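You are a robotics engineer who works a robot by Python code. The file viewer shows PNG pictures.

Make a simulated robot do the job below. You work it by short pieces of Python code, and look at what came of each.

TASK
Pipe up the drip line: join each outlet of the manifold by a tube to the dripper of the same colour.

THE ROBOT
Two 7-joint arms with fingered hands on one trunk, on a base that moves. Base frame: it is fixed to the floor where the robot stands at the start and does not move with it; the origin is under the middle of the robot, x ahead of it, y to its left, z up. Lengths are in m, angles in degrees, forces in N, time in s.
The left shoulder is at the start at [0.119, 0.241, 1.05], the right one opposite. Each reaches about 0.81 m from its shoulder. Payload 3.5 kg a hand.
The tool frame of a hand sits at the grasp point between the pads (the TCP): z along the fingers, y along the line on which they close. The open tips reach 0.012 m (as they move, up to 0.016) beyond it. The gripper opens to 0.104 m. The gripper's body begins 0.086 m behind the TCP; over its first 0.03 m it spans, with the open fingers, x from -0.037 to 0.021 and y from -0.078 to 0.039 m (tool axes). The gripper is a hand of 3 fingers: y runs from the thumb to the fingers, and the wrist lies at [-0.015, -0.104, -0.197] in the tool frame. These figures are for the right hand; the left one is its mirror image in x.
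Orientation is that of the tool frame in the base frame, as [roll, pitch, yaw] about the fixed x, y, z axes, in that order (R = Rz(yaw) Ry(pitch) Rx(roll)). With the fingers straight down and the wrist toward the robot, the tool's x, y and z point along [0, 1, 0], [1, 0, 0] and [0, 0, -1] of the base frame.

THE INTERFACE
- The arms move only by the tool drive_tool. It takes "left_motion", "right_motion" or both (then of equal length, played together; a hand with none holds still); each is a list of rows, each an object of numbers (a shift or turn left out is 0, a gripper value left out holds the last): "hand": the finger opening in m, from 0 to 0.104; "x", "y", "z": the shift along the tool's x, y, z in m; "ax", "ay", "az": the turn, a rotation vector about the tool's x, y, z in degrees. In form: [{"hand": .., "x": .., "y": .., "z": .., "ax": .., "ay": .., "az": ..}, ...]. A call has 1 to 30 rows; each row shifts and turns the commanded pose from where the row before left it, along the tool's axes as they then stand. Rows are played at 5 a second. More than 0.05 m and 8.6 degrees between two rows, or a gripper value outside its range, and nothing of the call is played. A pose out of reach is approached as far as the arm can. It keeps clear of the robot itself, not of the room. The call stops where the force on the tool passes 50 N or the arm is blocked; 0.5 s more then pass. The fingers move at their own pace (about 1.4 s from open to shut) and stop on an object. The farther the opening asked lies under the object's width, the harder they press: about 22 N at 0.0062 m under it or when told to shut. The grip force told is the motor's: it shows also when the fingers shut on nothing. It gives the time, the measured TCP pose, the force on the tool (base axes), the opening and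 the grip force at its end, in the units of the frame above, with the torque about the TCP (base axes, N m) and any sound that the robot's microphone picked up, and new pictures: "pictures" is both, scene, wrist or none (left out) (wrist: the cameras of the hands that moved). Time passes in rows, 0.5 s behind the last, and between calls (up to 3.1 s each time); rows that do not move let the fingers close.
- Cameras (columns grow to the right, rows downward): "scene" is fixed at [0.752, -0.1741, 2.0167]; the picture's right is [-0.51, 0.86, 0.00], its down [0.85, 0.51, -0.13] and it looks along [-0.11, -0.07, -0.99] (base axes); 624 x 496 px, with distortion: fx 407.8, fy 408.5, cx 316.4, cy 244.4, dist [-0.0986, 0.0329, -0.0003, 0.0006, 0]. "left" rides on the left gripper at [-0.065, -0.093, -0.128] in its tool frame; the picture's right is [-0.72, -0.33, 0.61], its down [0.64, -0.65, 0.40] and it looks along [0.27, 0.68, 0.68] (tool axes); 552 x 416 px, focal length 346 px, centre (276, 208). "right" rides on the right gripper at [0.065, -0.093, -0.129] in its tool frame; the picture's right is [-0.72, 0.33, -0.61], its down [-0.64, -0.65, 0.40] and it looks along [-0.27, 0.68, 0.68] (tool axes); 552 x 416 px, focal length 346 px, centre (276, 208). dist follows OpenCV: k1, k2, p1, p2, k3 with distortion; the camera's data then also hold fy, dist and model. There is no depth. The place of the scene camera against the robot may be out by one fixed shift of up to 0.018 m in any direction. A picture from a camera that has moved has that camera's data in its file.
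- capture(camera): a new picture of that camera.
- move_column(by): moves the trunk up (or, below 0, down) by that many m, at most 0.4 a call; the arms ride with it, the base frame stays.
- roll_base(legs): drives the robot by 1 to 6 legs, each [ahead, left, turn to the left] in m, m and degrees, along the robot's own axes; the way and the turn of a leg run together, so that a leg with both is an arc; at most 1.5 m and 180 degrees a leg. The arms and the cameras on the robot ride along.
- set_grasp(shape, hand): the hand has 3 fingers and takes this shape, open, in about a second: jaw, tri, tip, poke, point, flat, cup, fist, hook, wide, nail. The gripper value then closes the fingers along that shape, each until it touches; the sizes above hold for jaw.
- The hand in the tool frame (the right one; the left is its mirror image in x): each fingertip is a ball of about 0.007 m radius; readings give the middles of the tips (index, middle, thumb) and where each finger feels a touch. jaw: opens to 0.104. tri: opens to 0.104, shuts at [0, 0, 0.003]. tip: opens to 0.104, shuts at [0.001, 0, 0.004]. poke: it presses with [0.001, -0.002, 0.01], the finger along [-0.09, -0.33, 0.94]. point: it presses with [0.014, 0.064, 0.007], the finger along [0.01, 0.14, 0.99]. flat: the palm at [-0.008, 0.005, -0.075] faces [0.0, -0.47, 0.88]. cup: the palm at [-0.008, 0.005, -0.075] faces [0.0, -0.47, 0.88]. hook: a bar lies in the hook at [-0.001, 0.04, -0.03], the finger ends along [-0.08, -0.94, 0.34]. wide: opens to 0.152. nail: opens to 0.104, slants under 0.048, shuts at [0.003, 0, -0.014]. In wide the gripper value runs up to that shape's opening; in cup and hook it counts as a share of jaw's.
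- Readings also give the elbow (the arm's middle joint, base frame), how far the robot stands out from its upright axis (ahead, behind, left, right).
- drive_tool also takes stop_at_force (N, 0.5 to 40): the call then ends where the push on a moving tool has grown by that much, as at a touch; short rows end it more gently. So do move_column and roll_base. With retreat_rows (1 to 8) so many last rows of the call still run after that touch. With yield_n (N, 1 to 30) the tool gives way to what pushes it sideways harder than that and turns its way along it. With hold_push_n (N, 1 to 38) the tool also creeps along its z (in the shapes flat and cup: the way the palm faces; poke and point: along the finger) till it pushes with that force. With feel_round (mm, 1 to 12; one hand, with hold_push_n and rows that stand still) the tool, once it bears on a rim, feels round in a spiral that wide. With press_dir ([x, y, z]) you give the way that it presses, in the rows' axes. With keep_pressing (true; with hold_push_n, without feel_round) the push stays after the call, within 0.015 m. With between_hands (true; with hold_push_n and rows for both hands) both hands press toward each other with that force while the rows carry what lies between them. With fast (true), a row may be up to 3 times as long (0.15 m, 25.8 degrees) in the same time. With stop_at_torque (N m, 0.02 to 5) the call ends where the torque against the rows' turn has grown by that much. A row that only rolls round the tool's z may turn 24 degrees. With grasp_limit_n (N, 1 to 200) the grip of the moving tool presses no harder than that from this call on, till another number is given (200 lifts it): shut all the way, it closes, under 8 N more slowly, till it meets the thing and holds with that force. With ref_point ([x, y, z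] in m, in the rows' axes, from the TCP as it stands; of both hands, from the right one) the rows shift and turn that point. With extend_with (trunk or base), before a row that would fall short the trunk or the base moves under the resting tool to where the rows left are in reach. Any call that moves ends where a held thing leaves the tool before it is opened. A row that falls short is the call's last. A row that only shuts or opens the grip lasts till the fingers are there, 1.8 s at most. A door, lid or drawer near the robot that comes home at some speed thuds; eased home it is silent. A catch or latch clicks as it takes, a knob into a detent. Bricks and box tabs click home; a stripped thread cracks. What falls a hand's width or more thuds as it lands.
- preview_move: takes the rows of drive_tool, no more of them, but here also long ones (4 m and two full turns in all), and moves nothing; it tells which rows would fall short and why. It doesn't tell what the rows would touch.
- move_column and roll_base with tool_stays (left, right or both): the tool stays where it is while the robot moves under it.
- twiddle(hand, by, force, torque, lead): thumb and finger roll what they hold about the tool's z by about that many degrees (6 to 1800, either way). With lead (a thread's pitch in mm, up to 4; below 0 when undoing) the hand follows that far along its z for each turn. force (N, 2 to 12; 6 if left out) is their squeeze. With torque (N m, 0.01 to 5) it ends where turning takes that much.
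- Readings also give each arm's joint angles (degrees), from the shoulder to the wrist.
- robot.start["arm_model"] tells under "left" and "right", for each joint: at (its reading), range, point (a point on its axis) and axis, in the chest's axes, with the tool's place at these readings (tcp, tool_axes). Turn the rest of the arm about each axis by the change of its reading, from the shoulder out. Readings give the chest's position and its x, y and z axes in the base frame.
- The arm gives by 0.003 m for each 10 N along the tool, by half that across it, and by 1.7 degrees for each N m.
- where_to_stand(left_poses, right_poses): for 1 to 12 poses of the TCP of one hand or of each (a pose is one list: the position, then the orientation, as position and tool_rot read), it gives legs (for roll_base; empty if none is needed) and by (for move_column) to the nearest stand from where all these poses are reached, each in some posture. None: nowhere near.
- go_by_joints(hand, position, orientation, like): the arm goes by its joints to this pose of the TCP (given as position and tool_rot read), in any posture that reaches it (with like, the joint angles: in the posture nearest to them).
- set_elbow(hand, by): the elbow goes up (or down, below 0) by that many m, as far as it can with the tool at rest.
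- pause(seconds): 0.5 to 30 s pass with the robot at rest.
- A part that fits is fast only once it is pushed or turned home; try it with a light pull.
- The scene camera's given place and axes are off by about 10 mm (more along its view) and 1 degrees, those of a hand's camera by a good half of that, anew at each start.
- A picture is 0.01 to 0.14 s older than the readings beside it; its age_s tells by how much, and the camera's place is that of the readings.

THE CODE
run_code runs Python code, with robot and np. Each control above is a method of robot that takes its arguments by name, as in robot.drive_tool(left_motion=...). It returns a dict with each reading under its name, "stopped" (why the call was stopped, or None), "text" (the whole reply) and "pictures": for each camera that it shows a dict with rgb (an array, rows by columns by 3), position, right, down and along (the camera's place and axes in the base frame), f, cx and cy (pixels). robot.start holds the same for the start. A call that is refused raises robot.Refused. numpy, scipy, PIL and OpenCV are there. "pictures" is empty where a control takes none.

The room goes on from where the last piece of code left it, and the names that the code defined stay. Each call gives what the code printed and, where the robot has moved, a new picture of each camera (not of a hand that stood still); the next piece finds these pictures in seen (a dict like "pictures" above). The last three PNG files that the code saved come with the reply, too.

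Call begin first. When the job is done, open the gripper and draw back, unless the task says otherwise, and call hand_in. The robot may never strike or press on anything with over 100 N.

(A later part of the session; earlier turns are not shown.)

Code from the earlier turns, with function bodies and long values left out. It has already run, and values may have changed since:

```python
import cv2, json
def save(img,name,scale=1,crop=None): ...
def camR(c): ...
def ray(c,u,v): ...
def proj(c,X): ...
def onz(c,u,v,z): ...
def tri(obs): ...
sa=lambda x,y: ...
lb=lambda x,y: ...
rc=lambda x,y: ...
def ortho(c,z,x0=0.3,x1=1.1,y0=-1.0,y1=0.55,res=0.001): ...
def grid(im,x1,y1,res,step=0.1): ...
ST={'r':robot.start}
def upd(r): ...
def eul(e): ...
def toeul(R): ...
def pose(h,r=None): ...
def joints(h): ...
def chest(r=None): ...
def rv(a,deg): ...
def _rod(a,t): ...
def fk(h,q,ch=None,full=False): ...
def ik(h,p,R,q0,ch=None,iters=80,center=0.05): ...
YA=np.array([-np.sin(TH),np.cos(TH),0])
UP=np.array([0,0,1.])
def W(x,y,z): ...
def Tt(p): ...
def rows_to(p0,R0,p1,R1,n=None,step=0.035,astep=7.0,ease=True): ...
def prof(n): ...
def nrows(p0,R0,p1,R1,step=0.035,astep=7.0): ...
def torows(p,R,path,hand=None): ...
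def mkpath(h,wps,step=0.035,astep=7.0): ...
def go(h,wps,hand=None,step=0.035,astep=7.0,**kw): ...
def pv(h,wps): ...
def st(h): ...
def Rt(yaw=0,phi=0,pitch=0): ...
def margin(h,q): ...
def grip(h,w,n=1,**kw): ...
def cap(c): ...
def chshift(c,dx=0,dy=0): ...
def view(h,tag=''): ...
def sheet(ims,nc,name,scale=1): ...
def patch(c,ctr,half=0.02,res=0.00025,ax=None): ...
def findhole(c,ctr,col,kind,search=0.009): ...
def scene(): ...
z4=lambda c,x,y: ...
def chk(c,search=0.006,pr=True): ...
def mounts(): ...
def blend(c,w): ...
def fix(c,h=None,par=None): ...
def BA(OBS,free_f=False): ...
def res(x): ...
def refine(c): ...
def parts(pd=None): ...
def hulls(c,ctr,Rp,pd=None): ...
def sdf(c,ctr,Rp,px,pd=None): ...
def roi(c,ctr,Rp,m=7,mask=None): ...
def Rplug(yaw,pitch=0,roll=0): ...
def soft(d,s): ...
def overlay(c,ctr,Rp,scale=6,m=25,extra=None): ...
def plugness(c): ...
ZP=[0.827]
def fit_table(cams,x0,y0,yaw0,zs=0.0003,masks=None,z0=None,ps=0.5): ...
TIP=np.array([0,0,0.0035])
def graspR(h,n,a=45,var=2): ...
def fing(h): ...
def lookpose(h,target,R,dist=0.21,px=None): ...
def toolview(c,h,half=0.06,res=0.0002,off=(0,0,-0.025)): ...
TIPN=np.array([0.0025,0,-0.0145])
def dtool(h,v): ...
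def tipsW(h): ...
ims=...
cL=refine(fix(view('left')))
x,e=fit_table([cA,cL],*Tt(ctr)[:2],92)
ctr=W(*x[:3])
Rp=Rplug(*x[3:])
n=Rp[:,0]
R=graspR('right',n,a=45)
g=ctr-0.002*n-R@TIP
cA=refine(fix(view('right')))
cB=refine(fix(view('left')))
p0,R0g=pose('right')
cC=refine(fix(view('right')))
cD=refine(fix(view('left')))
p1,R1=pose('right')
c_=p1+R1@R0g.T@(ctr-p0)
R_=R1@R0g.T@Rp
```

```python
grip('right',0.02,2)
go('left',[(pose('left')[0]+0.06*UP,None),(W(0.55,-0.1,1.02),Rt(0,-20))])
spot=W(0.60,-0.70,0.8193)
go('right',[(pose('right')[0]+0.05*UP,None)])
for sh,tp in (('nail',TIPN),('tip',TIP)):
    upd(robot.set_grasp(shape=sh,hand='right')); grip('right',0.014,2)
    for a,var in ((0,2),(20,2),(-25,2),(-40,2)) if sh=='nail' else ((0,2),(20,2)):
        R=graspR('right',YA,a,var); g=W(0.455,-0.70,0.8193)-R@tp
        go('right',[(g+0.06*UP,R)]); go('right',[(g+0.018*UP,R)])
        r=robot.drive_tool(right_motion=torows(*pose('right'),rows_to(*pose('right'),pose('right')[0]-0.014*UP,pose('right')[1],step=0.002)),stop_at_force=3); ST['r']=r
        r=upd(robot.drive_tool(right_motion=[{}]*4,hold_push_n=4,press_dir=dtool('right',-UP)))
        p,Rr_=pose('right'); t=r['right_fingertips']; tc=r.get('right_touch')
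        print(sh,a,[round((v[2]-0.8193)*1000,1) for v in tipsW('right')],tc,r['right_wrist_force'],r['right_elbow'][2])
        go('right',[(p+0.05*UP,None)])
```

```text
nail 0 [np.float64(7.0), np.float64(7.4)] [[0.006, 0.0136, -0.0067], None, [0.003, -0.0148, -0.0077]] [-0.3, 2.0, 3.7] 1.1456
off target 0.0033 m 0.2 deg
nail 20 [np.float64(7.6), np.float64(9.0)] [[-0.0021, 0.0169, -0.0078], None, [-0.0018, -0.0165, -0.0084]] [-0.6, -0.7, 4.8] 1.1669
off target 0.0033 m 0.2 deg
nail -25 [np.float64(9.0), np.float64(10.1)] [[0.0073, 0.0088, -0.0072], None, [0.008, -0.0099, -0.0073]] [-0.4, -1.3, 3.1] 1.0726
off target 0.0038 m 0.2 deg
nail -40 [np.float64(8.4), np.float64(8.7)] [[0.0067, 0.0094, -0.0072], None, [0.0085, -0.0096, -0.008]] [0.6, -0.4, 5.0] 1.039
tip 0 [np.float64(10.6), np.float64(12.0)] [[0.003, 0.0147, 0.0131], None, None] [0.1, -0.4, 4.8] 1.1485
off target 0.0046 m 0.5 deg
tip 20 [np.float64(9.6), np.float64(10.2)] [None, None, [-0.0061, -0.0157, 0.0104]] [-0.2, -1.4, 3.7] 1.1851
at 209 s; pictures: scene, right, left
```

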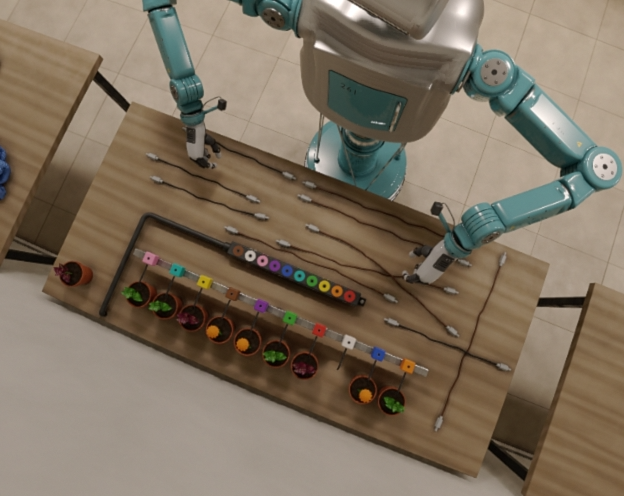

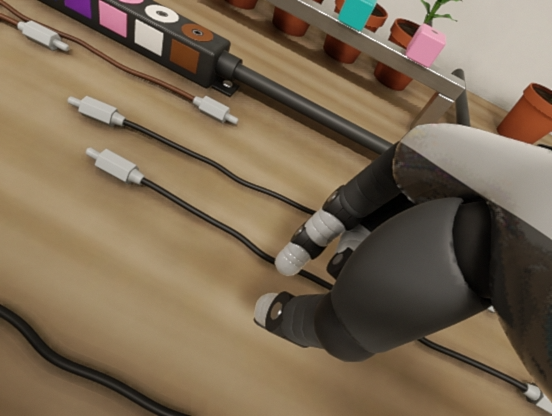

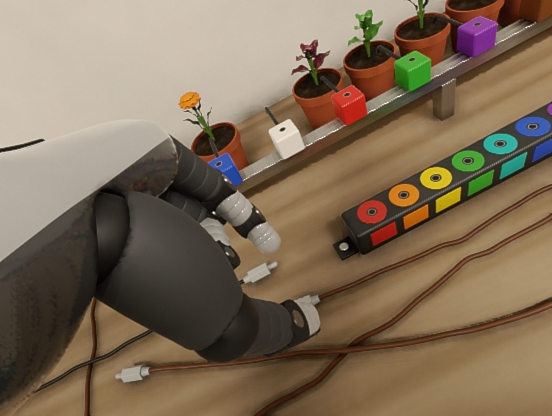

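```python
upd(robot.set_grasp(shape='nail',hand='right')); grip('right',0.024,2)
upd(robot.set_grasp(shape='nail',hand='left')); grip('left',0.024,2)
def polymask(polys,h):
    m=np.zeros((416,552),np.uint8)
    for p in polys: cv2.fillPoly(m,[np.array(p,np.int32)],1)
    if h=='left': m=m[:,::-1]
    return m>0
HM=[[(552,115),(400,115),(335,170),(292,232),(295,262),(322,262),(322,290),(285,275),(262,290),(245,360),(270,390),(330,416),(552,416)]]
HMASK={h:polymask(HM,h) for h in ('left','right')}
def locate(h,x0,y0,yaw0,R,dist=0.2,px=None,show=True):
    px=px or ((385,250) if h=='left' else (167,250))
    p,R=lookpose(h,W(x0,y0,ZP[0]),R,dist,px)
    if p[2]<0.87: p,R=lookpose(h,W(x0,y0,ZP[0]),R,dist+(0.87-p[2])*1.3,px)
    pc=pose(h)[0]; zt=max(p[2],pc[2])
    go(h,[(p,R)]); upd(robot.pause(seconds=0.5))
    c=refine(fix(view(h,'loc'))); x,e=fit_table([c],x0,y0,yaw0,masks=[HMASK[h]])
    print('plug',x,'err',round(e,4)); 
    if show: save(overlay(c,W(*x[:3]),Rplug(*x[3:])),'a.png')
    return x,c
x,c=locate('right',0.566,-0.874,-90,Rt(0,0)); st('right')
im=c['rgb'].copy(); im[HMASK['right']]//=2; save(im,'b.png',1.5)
```

```text
plug [  0.567   -0.8704   0.827  -88.9784  -0.1211   2.406 ] err 0.0028
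right T [ 0.5623 -0.9157  0.8745] rot [-179.9, -0.1, 98.8] F [-0.7, -0.5, 0.5] w 0.0249 g 0.1 q [20.8, 72.2, -20.3, 78.1, 78.9, -44.6, -8.1]
at 218 s; pictures: scene, right, left, a.png, b.png
```

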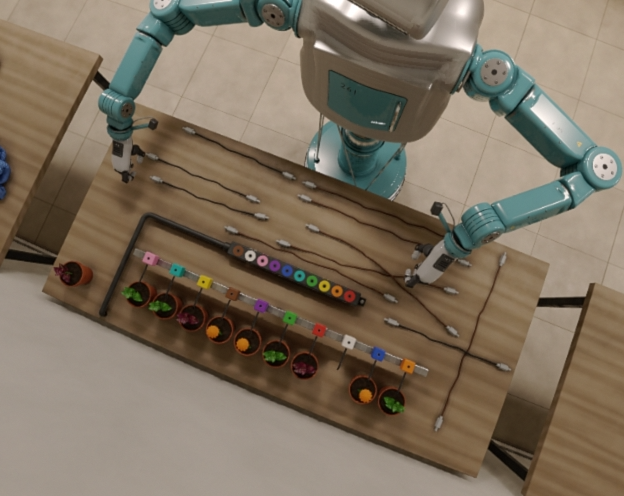

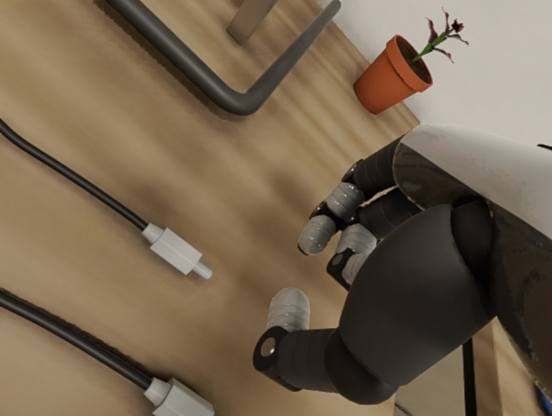

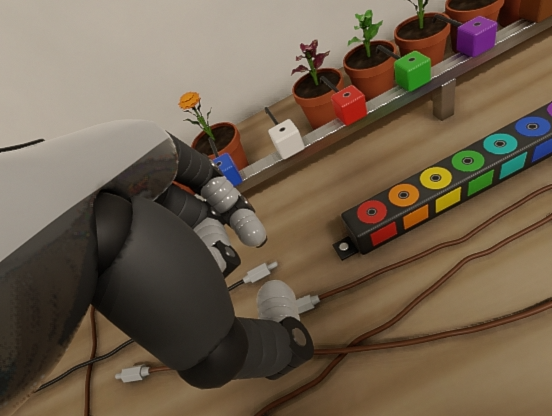

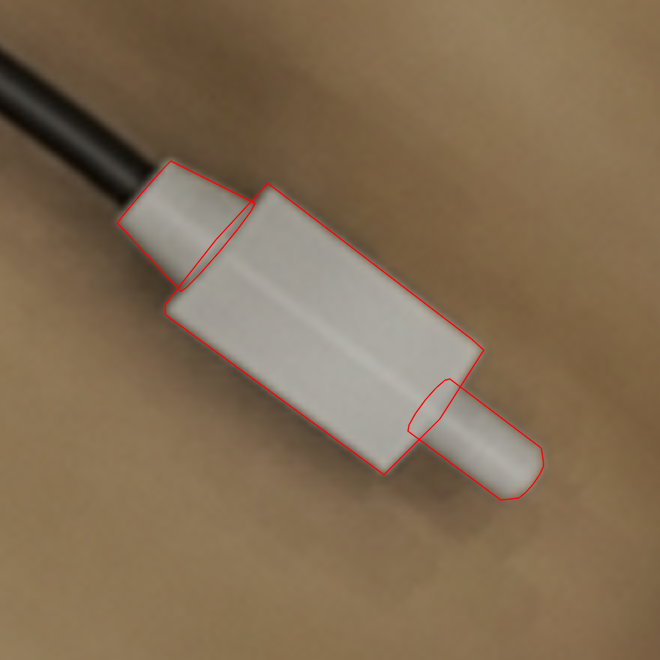

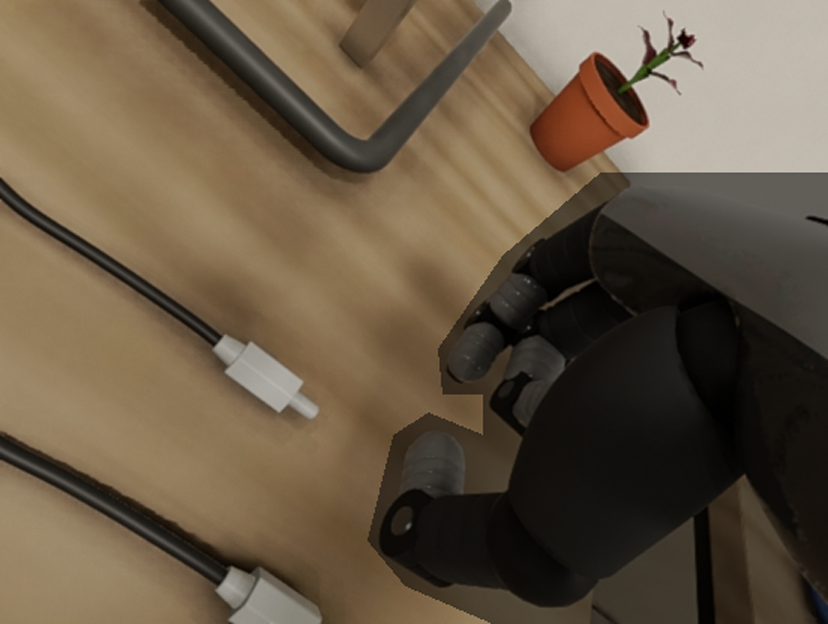

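```python
def quiet(r):
    ST['r']=r; return r
def line(h,d,step=0.002,**kw):
    p,R=pose(h); n=max(1,int(np.ceil(np.linalg.norm(d)/step))); v=R.T@np.array(d)/n
    return quiet(robot.drive_tool(**{h+'_motion':[dict(x=float(v[0]),y=float(v[1]),z=float(v[2]))]*n},**kw))
def tipn(h): return np.array([0.003 if h=='right' else -0.003,-0.0008,-0.0145])
G={}
def approach(h,x,a=45,var=1,back=0.002,op=0.024):
    ctr=W(*x[:3]); Rp=Rplug(*x[3:]); n=Rp[:,0]; R=graspR(h,n,a,var); g=ctr-back*n-R@tipn(h)
    G.update(h=h,ctr=ctr,Rp=Rp,R=R,g=g)
    t=pv(h,[(g+0.06*UP,R),(g,R)])['text']
    if not t.startswith('every'): print(t); return False
    r=go(h,[(g+0.06*UP,R)],hand=op)
    if r['stopped']: return False
    r=go(h,[(g+0.014*UP,R)],step=0.015,stop_at_force=6); print('elbow z',r[h+'_elbow'][2])
    return not r['stopped']
def grasp(h,lim=6,push=4):
    g,R=G['g'],G['R']; p=pose(h)[0]
    d=g-p; d[2]=0
    if np.linalg.norm(d)>0.0007: go(h,[(p+d,R)])
    r=line(h,-0.018*UP,0.002,stop_at_force=3); fing(h); print(r['stopped'] is not None,[round((v[2]-0.8193)*1000,1) for v in tipsW(h)])
    r=upd(robot.drive_tool(**{h+'_motion':[{'hand':0.0}]+[{}]*5},grasp_limit_n=lim,hold_push_n=push,press_dir=dtool(h,-UP))); fing(h); print([round((v[2]-0.8193)*1000,1) for v in tipsW(h)])
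    p0,R0_=pose(h); G['inhand']=(R0_.T@(G['ctr']-p0),R0_.T@G['Rp'])
    r=line(h,0.024*UP,0.006); fing(h)
    if r['stopped']: print('STOPPED',r['stopped'])
    return r
def held(h):
    p,R=pose(h); t,Q=G['inhand']; return p+R@t,R@Q
if approach('right',x):
    cA=refine(fix(view('right')))
    grasp('right'); cB=refine(fix(view('right')))
    sheet([overlay(cA,G['ctr'],G['Rp']),overlay(cB,*held('right'))],2,'a.png')
```

```text
off target 0.0034 m 0.5 deg
elbow z 1.0543
 tips [0.0018, 0.0189, -0.014] [0.0024, -0.0201, -0.0153] touch [None, None, [0.0081, -0.0149, -0.0084]] w 0.0245 g 0.0 F [-0.3, -0.1, 0.9]
True [np.float64(9.4), np.float64(10.1)]
 tips [0.0024, 0.012, -0.0139] [0.0016, -0.0135, -0.0156] touch [[0.0035, 0.0067, -0.0105], None, [0.0023, -0.0084, -0.0121]] w 0.0118 g 6.5 F [-0.3, -0.5, 5.1]
[np.float64(8.9), np.float64(10.7)]
 tips [0.0024, 0.012, -0.0139] [0.0037, -0.0149, -0.0163] touch [[0.0022, 0.007, -0.0137], None, [0.0026, -0.0095, -0.0115]] w 0.0129 g 3.7 F [-0.1, -1.0, -0.6]
at 229 s; pictures: scene, right, a.png
```

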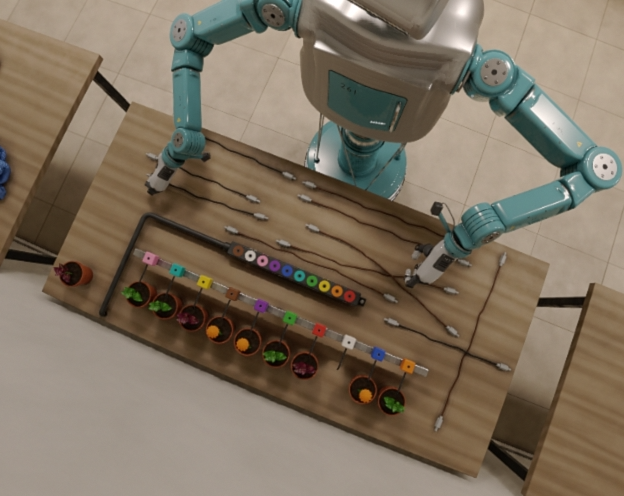

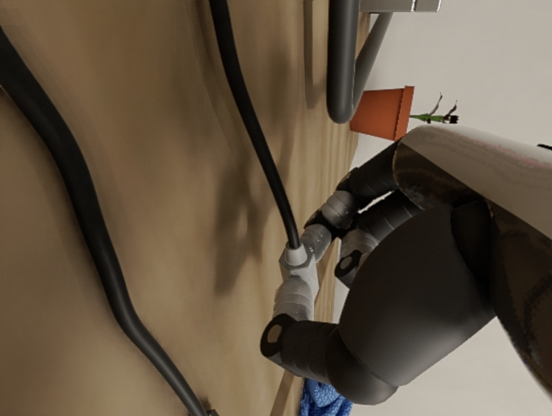

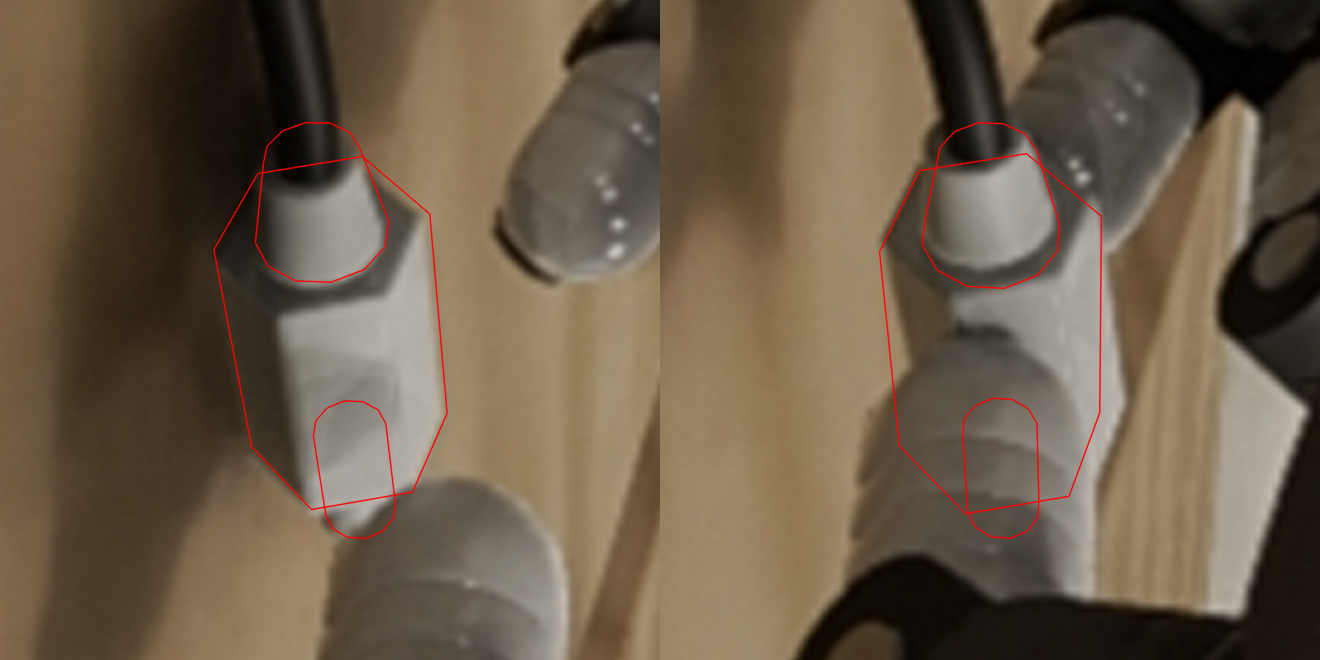

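```python
def pinchpose(h,pt,R): return np.array(pt)-R@tipn(h),R
def pinch(h):
    p,R=pose(h); return p+R@tipn(h)
r=go('right',[pinchpose('right',W(0.57,-0.80,0.92),Rt(0,-35)),pinchpose('right',W(0.58,-0.66,0.95),Rt(0,45))],step=0.025,astep=6); fing('right'); st('right')
p,R=lookpose('left',pinch('right'),Rt(-30,-60),0.26,(410,200)); print(Tt(p)); print(pv('left',[(p+0.1*YA+0.03*UP,R),(p,R)])['text'])
go('left',[(p+0.1*YA+0.03*UP,R),(p,R)]); upd(robot.pause(seconds=0.5)); fing('right')
cA=refine(fix(view('right'))); cB=refine(fix(view('left')))
sheet([overlay(cA,*held('right')),overlay(cB,*held('right'))],2,'a.png')
```

```text
tips [0.0031, 0.0103, -0.0139] [0.0033, -0.0141, -0.0146] touch [[0.0049, 0.0063, -0.0098], None, [0.0042, -0.009, -0.0103]] w 0.0114 g 3.4 F [-0.6, -1.1, -1.4]
right T [ 0.5811 -0.6527  0.9398] rot [-179.9, -45.1, 98.5] F [-0.6, -1.1, -1.4] w 0.0114 g 3.4 q [16.9, 48.0, -1.7, 98.1, 83.8, -59.3, 17.5]
[ 0.5973 -0.5378  0.9361]
every row is in reach
left fingertips at the last pose, as now bent (base frame): [[0.693, -0.439, 0.946], [0.683, -0.399, 0.953], [0.656, -0.424, 0.946]]
off target 0.0033 m 0.3 deg
 tips [0.0031, 0.0103, -0.0139] [0.0033, -0.0141, -0.0146] touch [[0.0049, 0.0058, -0.0103], None, [0.0037, -0.0087, -0.0097]] w 0.0114 g 3.3 F [0.1, -0.5, -0.1]
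at 237 s; pictures: scene, right, left, a.png
```

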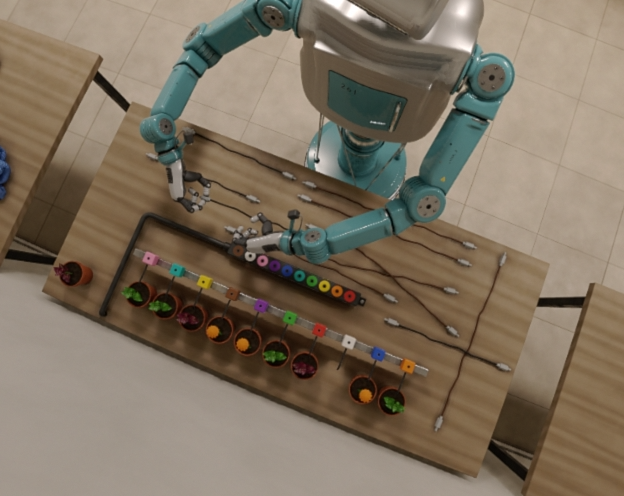

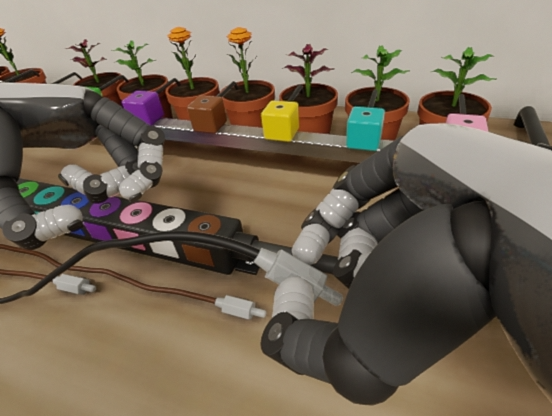

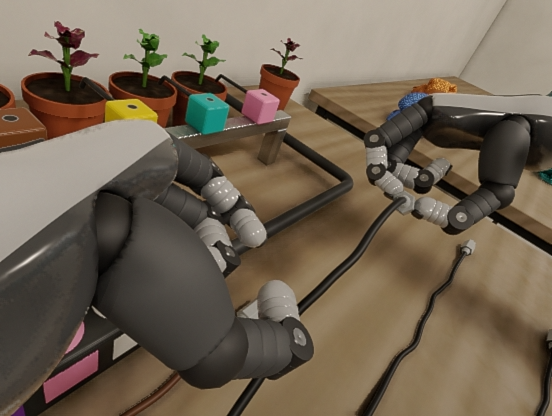

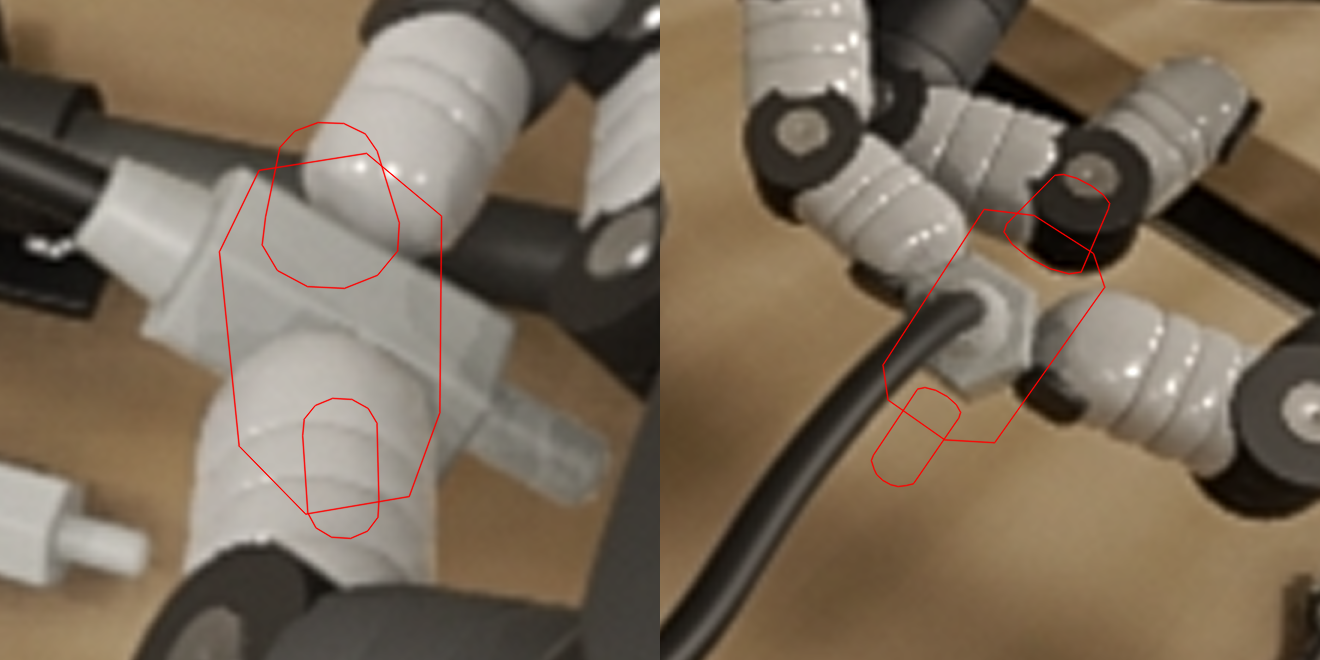

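```python
go('left',[(pose('left')[0]+0.1*YA+0.03*UP,None)])
r=go('right',[pinchpose('right',W(0.57,-0.80,0.88),Rt(0,20)),pinchpose('right',W(0.57,-0.85,0.845),Rt(0,20))],step=0.025,astep=6); fing('right')
r=line('right',-0.024*UP,0.002,stop_at_force=2); fing('right')
grip('right',0.024,3); line('right',0.05*UP,0.012)
x,c=locate('right',0.57,-0.852,-90,Rt(0,0))
if approach('right',x,a=0):
    cA=refine(fix(view('right')))
    grasp('right',lim=5); cB=refine(fix(view('right'))); ims=[overlay(cA,G['ctr'],G['Rp'],4),overlay(cB,*held('right'),4)]
    for lim in (10,15,22,30):
        r=upd(robot.drive_tool(right_motion=[{'hand':0.0}]+[{}]*4,grasp_limit_n=lim)); fing('right')
        ims.append(overlay(refine(fix(view('right'))),*held('right'),4))
    sheet(ims,3,'b.png')
```

```text
tips [0.003, 0.0104, -0.0141] [0.0033, -0.0141, -0.0146] touch [[0.0033, 0.0063, -0.0098], None, [0.0038, -0.0086, -0.0104]] w 0.0096 g 2.6 F [-0.5, 0.1, -0.2]
 tips [0.003, 0.0104, -0.0141] [0.0033, -0.0141, -0.0146] touch [[0.0032, 0.0051, -0.01], None, [0.0046, -0.0078, -0.0096]] w 0.0101 g 3.4 F [-0.2, 0.8, 0.8]
plug [  0.5691  -0.85     0.8271 -92.367   -0.2156   0.925 ] err 0.0032
off target 0.0032 m 0.6 deg
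elbow z 1.0496
 tips [0.0031, 0.0186, -0.0147] [0.0025, -0.0201, -0.0145] touch [[0.0066, 0.0157, -0.0073], None, None] w 0.0239 g 0.0 F [0.1, -0.8, 0.9]
True [np.float64(7.7), np.float64(7.7)]
 tips [0.0034, 0.0115, -0.0142] [0.0029, -0.014, -0.0152] touch [[0.004, 0.01, -0.0121], None, [0.0026, -0.0082, -0.0147]] w 0.0117 g 5.3 F [-0.4, -0.7, 4.2]
[np.float64(6.8), np.float64(7.8)]
 tips [0.0035, 0.0113, -0.0137] [0.0029, -0.014, -0.0152] touch [[0.0042, 0.0061, -0.0138], None, [0.003, -0.0075, -0.014]] w 0.0099 g 4.7 F [0.4, 0.5, 0.1]
 tips [0.0042, 0.01, -0.0137] [0.0029, -0.014, -0.0152] touch [[0.0033, 0.0059, -0.0132], None, [0.0026, -0.0086, -0.0144]] w 0.0085 g 10.0 F [0.0, -0.2, -0.6]
 tips [0.0046, 0.0098, -0.0139] [0.0023, -0.0132, -0.0147] touch [[0.0044, 0.0057, -0.0131], None, [0.0022, -0.0083, -0.0137]] w 0.0079 g 14.9 F [0.3, -0.8, -0.7]
 tips [0.0025, 0.0104, -0.0147] [0.0031, -0.0131, -0.0145] touch [[0.0024, 0.0059, -0.0132], None, [0.0035, -0.0078, -0.0141]] w 0.0073 g 22.1 F [-0.3, -0.4, -0.8]
 tips [0.0025, 0.0104, -0.0147] [0.0031, -0.0131, -0.0145] touch [[0.0022, 0.0058, -0.0135], None, [0.0036, -0.0073, -0.0141]] w 0.0073 g 21.8 F [-0.2, 1.0, -0.1]
at 262 s; pictures: scene, right, left, a.png, b.png
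```

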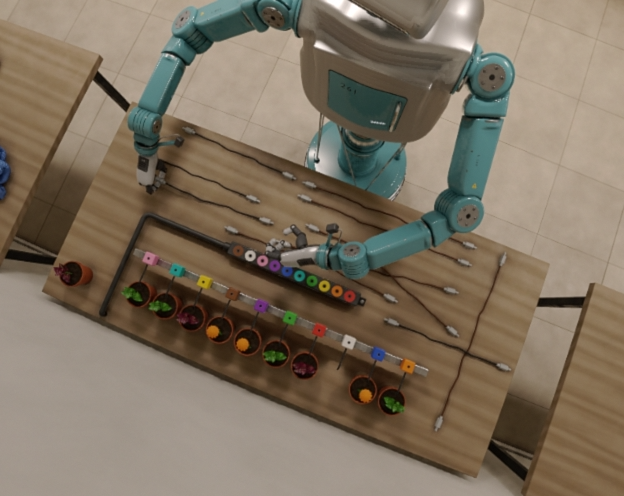

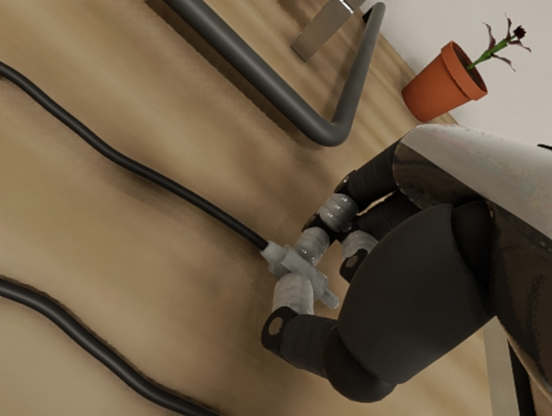

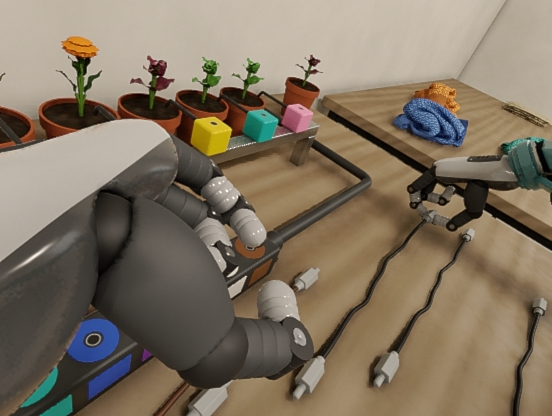

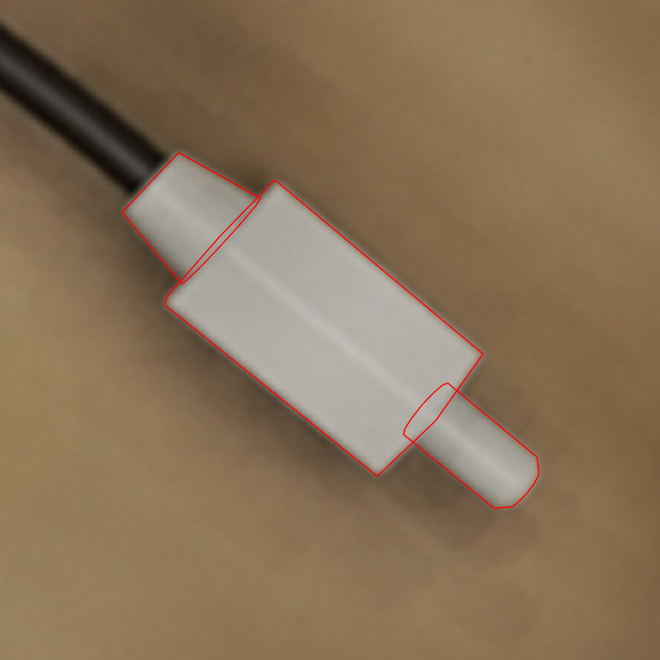

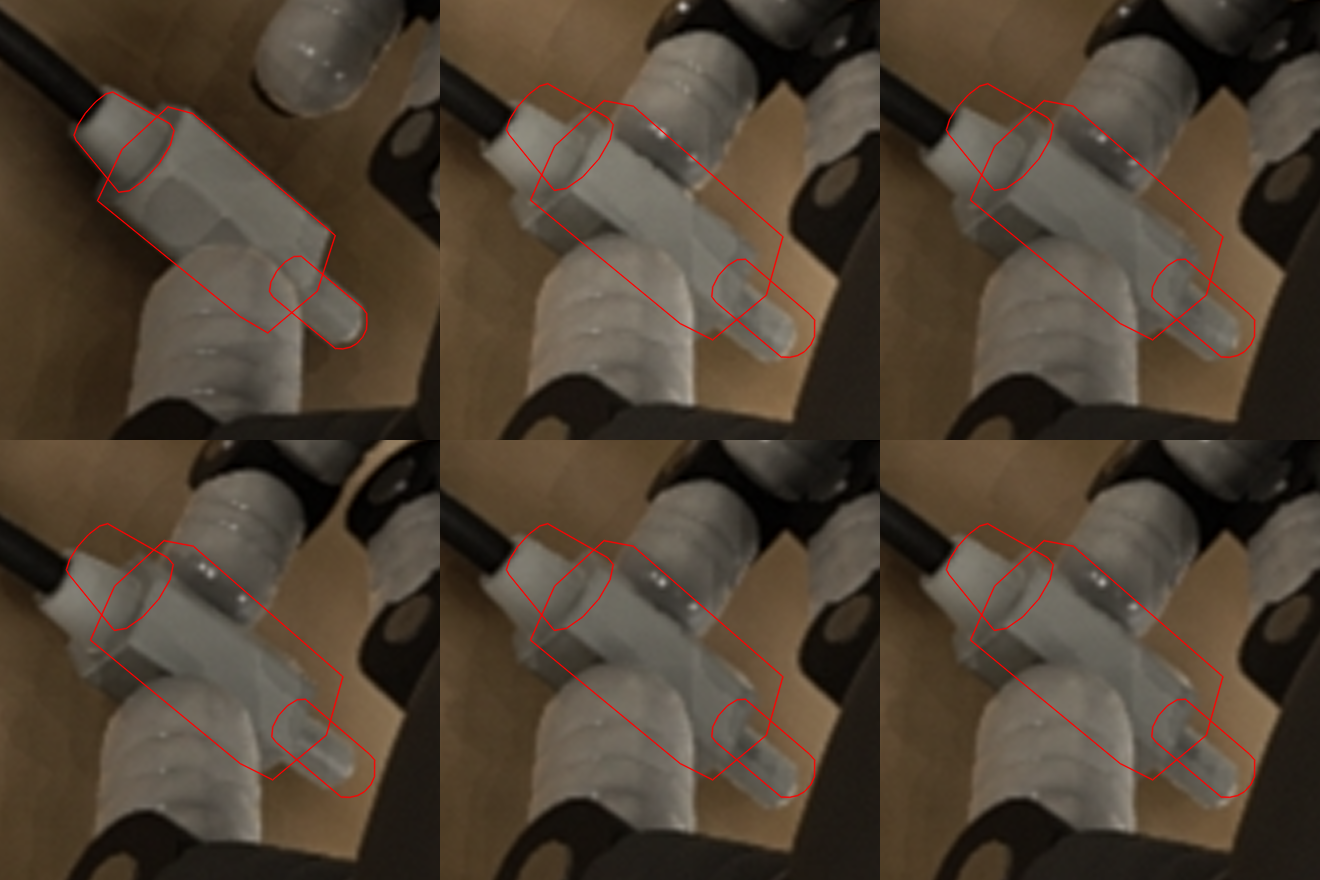

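```python
r=line('right',-0.026*UP,0.002,stop_at_force=2); fing('right'); print([round((v[2]-0.8193)*1000,1) for v in tipsW('right')])
line('right',0.002*UP,0.002)
r=upd(robot.drive_tool(right_motion=[{'hand':0.0}]+[{}]*3,grasp_limit_n=3.5)); fing('right'); print([round((v[2]-0.8193)*1000,1) for v in tipsW('right')])
ims=[overlay(refine(fix(view('right'))),*held('right'),4)]
r=upd(robot.drive_tool(right_motion=[{'ay':-5.0}]*10,ref_point=[float(v) for v in tipn('right')],stop_at_force=6)); fing('right'); print([round((v[2]-0.8193)*1000,1) for v in tipsW('right')]); st('right')
def sethold(h,a,back=0.002):
    s=1 if h=='right' else -1; a=np.radians(a)
    n=np.array([-s*np.cos(a),0,np.sin(a)]); y=np.array([0,1.,0]); Q=np.stack([n,y,np.cross(n,y)],1)@rv([1,0,0],30)
    G['inhand']=(tipn(h)+[0,-0.0008,0]+back*n,Q)
sethold('right',45)
ims.append(overlay(refine(fix(view('right'))),*held('right'),4))
for lim in (10,22):
    r=upd(robot.drive_tool(right_motion=[{'hand':0.0}]+[{}]*4,grasp_limit_n=lim)); fing('right')
    ims.append(overlay(refine(fix(view('right'))),*held('right'),4))
r=line('right',0.024*UP,0.006); fing('right'); ims.append(overlay(refine(fix(view('right'))),*held('right'),4))
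sheet(ims,3,'b.png')
```

```text
tips [0.0025, 0.0104, -0.0147] [0.0025, -0.0124, -0.0153] touch [[0.0024, 0.0056, -0.0136], None, [0.0031, -0.0081, -0.0142]] w 0.0078 g 22.1 F [0.9, 0.0, 1.0]
[np.float64(11.0), np.float64(11.8)]
 tips [0.0025, 0.0104, -0.0147] [0.0024, -0.0148, -0.0145] touch [[0.0028, 0.0047, -0.0148], None, [0.003, -0.0092, -0.0133]] w 0.0084 g 3.7 F [-0.5, 0.2, -0.6]
[np.float64(11.8), np.float64(11.8)]
 tips [0.0025, 0.0104, -0.0147] [0.0018, -0.0146, -0.0139] touch [[0.0009, 0.0049, -0.0109], None, [0.0026, -0.009, -0.0127]] w 0.0081 g 3.7 F [-0.6, 0.1, 0.6]
[np.float64(13.8), np.float64(14.0)]
right T [ 0.5686 -0.8618  0.8256] rot [-179.3, 49.9, 96.5] F [-0.6, 0.1, 0.6] w 0.0081 g 3.7 q [18.3, 45.0, -25.7, 95.1, -12.7, -71.0, 18.8]
 tips [0.0025, 0.0104, -0.0147] [0.0031, -0.015, -0.0151] touch [[0.0014, 0.006, -0.0124], None, [0.0009, -0.0086, -0.0111]] w 0.008 g 9.8 F [-0.2, 0.3, 0.1]
 tips [0.0025, 0.0104, -0.0147] [0.0033, -0.0133, -0.0144] touch [[0.0005, 0.0067, -0.0115], None, [-0.0005, -0.0082, -0.0095]] w 0.0077 g 21.7 F [0.3, -0.5, -0.2]
 tips [0.0025, 0.0104, -0.0147] [0.0033, -0.0133, -0.0144] touch [[0.0013, 0.0062, -0.0106], None, [-0.0002, -0.0082, -0.0099]] w 0.0077 g 21.9 F [0.0, -0.7, -0.6]
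at 273 s; pictures: scene, right, b.png
```

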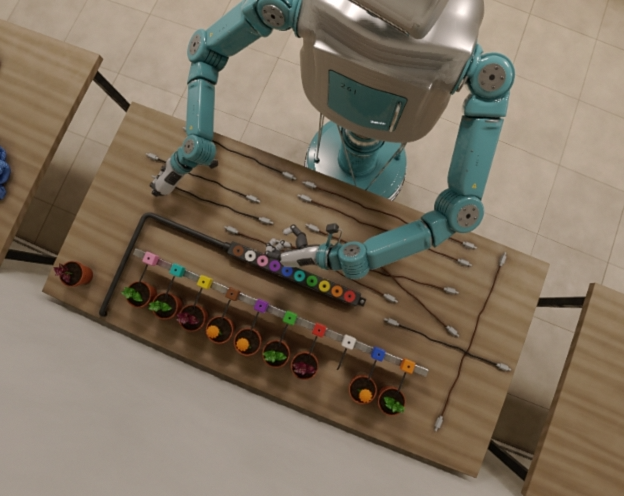

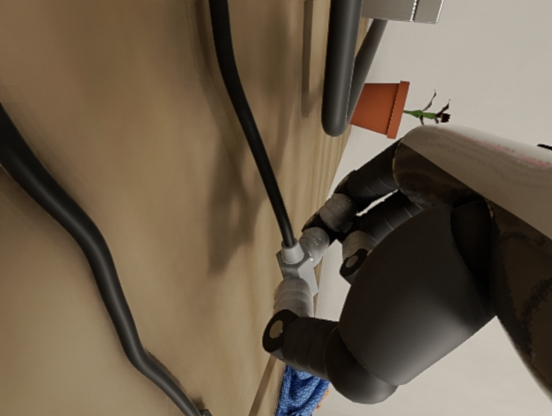

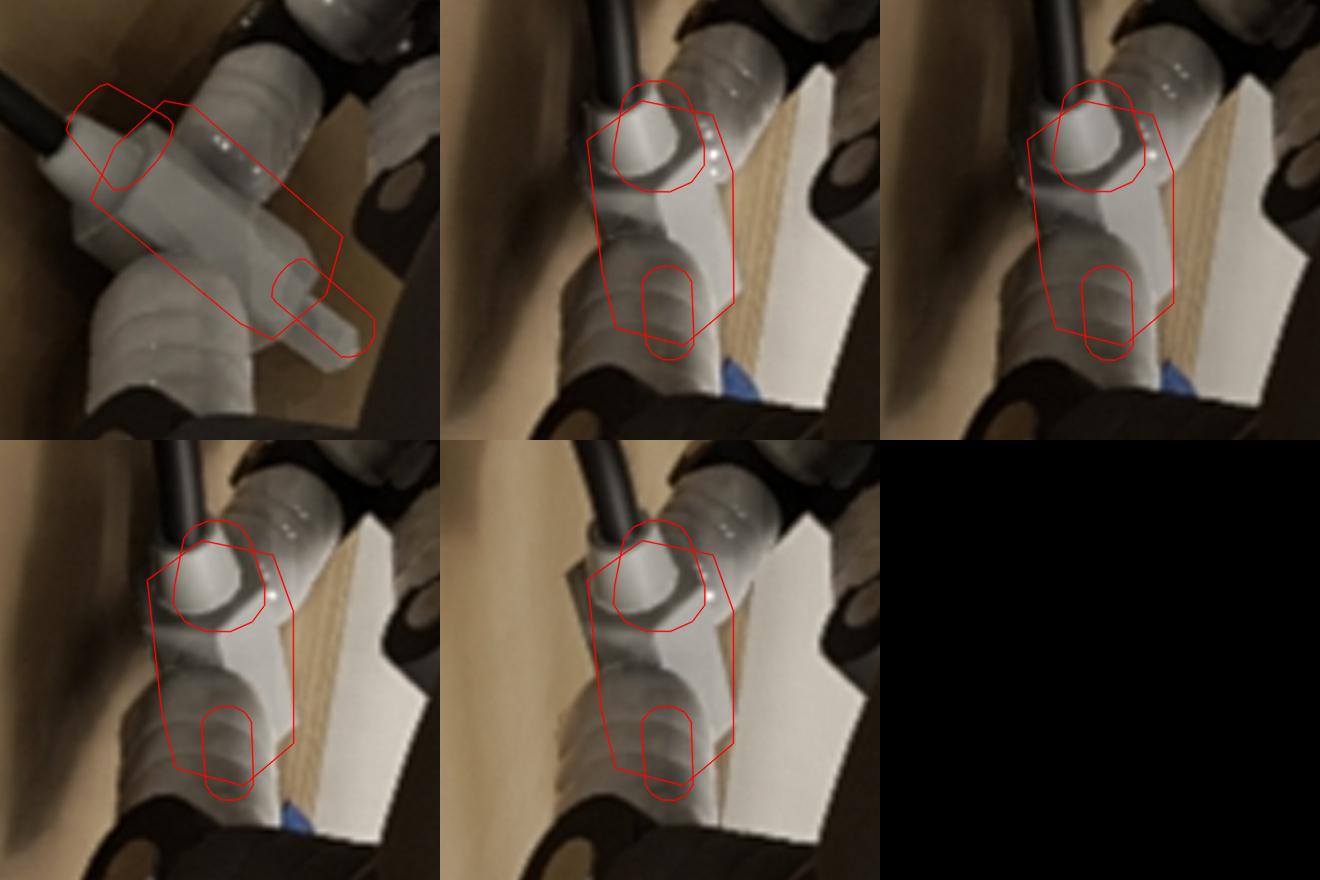

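```python
sethold('right',39)
r=go('right',[pinchpose('right',W(0.57,-0.80,0.92),Rt(0,-35)),pinchpose('right',W(0.58,-0.66,0.95),Rt(0,51))],step=0.025,astep=6); fing('right'); st('right')
p,R=lookpose('left',pinch('right'),Rt(-5,-65),0.26,(410,200)); print(Tt(p)); print(pv('left',[(p+0.1*YA+0.03*UP,R),(p,R)])['text'])
go('left',[(p+0.1*YA+0.03*UP,R),(p,R)]); upd(robot.pause(seconds=0.5)); fing('right')
cA=refine(fix(view('right'))); cB=refine(fix(view('left')))
sheet([overlay(cA,*held('right')),overlay(cB,*held('right'))],2,'a.png')
```

```text
tips [0.0023, 0.0101, -0.0126] [0.0035, -0.0139, -0.0147] touch [[0.0037, 0.0056, -0.0134], None, [0.0023, -0.0083, -0.0114]] w 0.0064 g 21.8 F [0.4, -0.2, -0.1]
right T [ 0.5798 -0.6499  0.9388] rot [179.6, -50.6, 99.1] F [0.4, -0.2, -0.1] w 0.0064 g 21.8 q [17.7, 32.3, 12.3, 95.1, 77.4, -73.4, 11.7]
[ 0.5422 -0.5424  0.9243]
every row is in reach
left fingertips at the last pose, as now bent (base frame): [[0.636, -0.442, 0.932], [0.61, -0.409, 0.936], [0.596, -0.444, 0.933]]
 tips [0.0023, 0.0101, -0.0126] [0.0035, -0.0139, -0.0147] touch [[0.003, 0.0054, -0.0127], None, [0.0018, -0.008, -0.0118]] w 0.0064 g 21.9 F [0.1, 0.6, -1.0]
at 280 s; pictures: scene, right, left, a.png
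```

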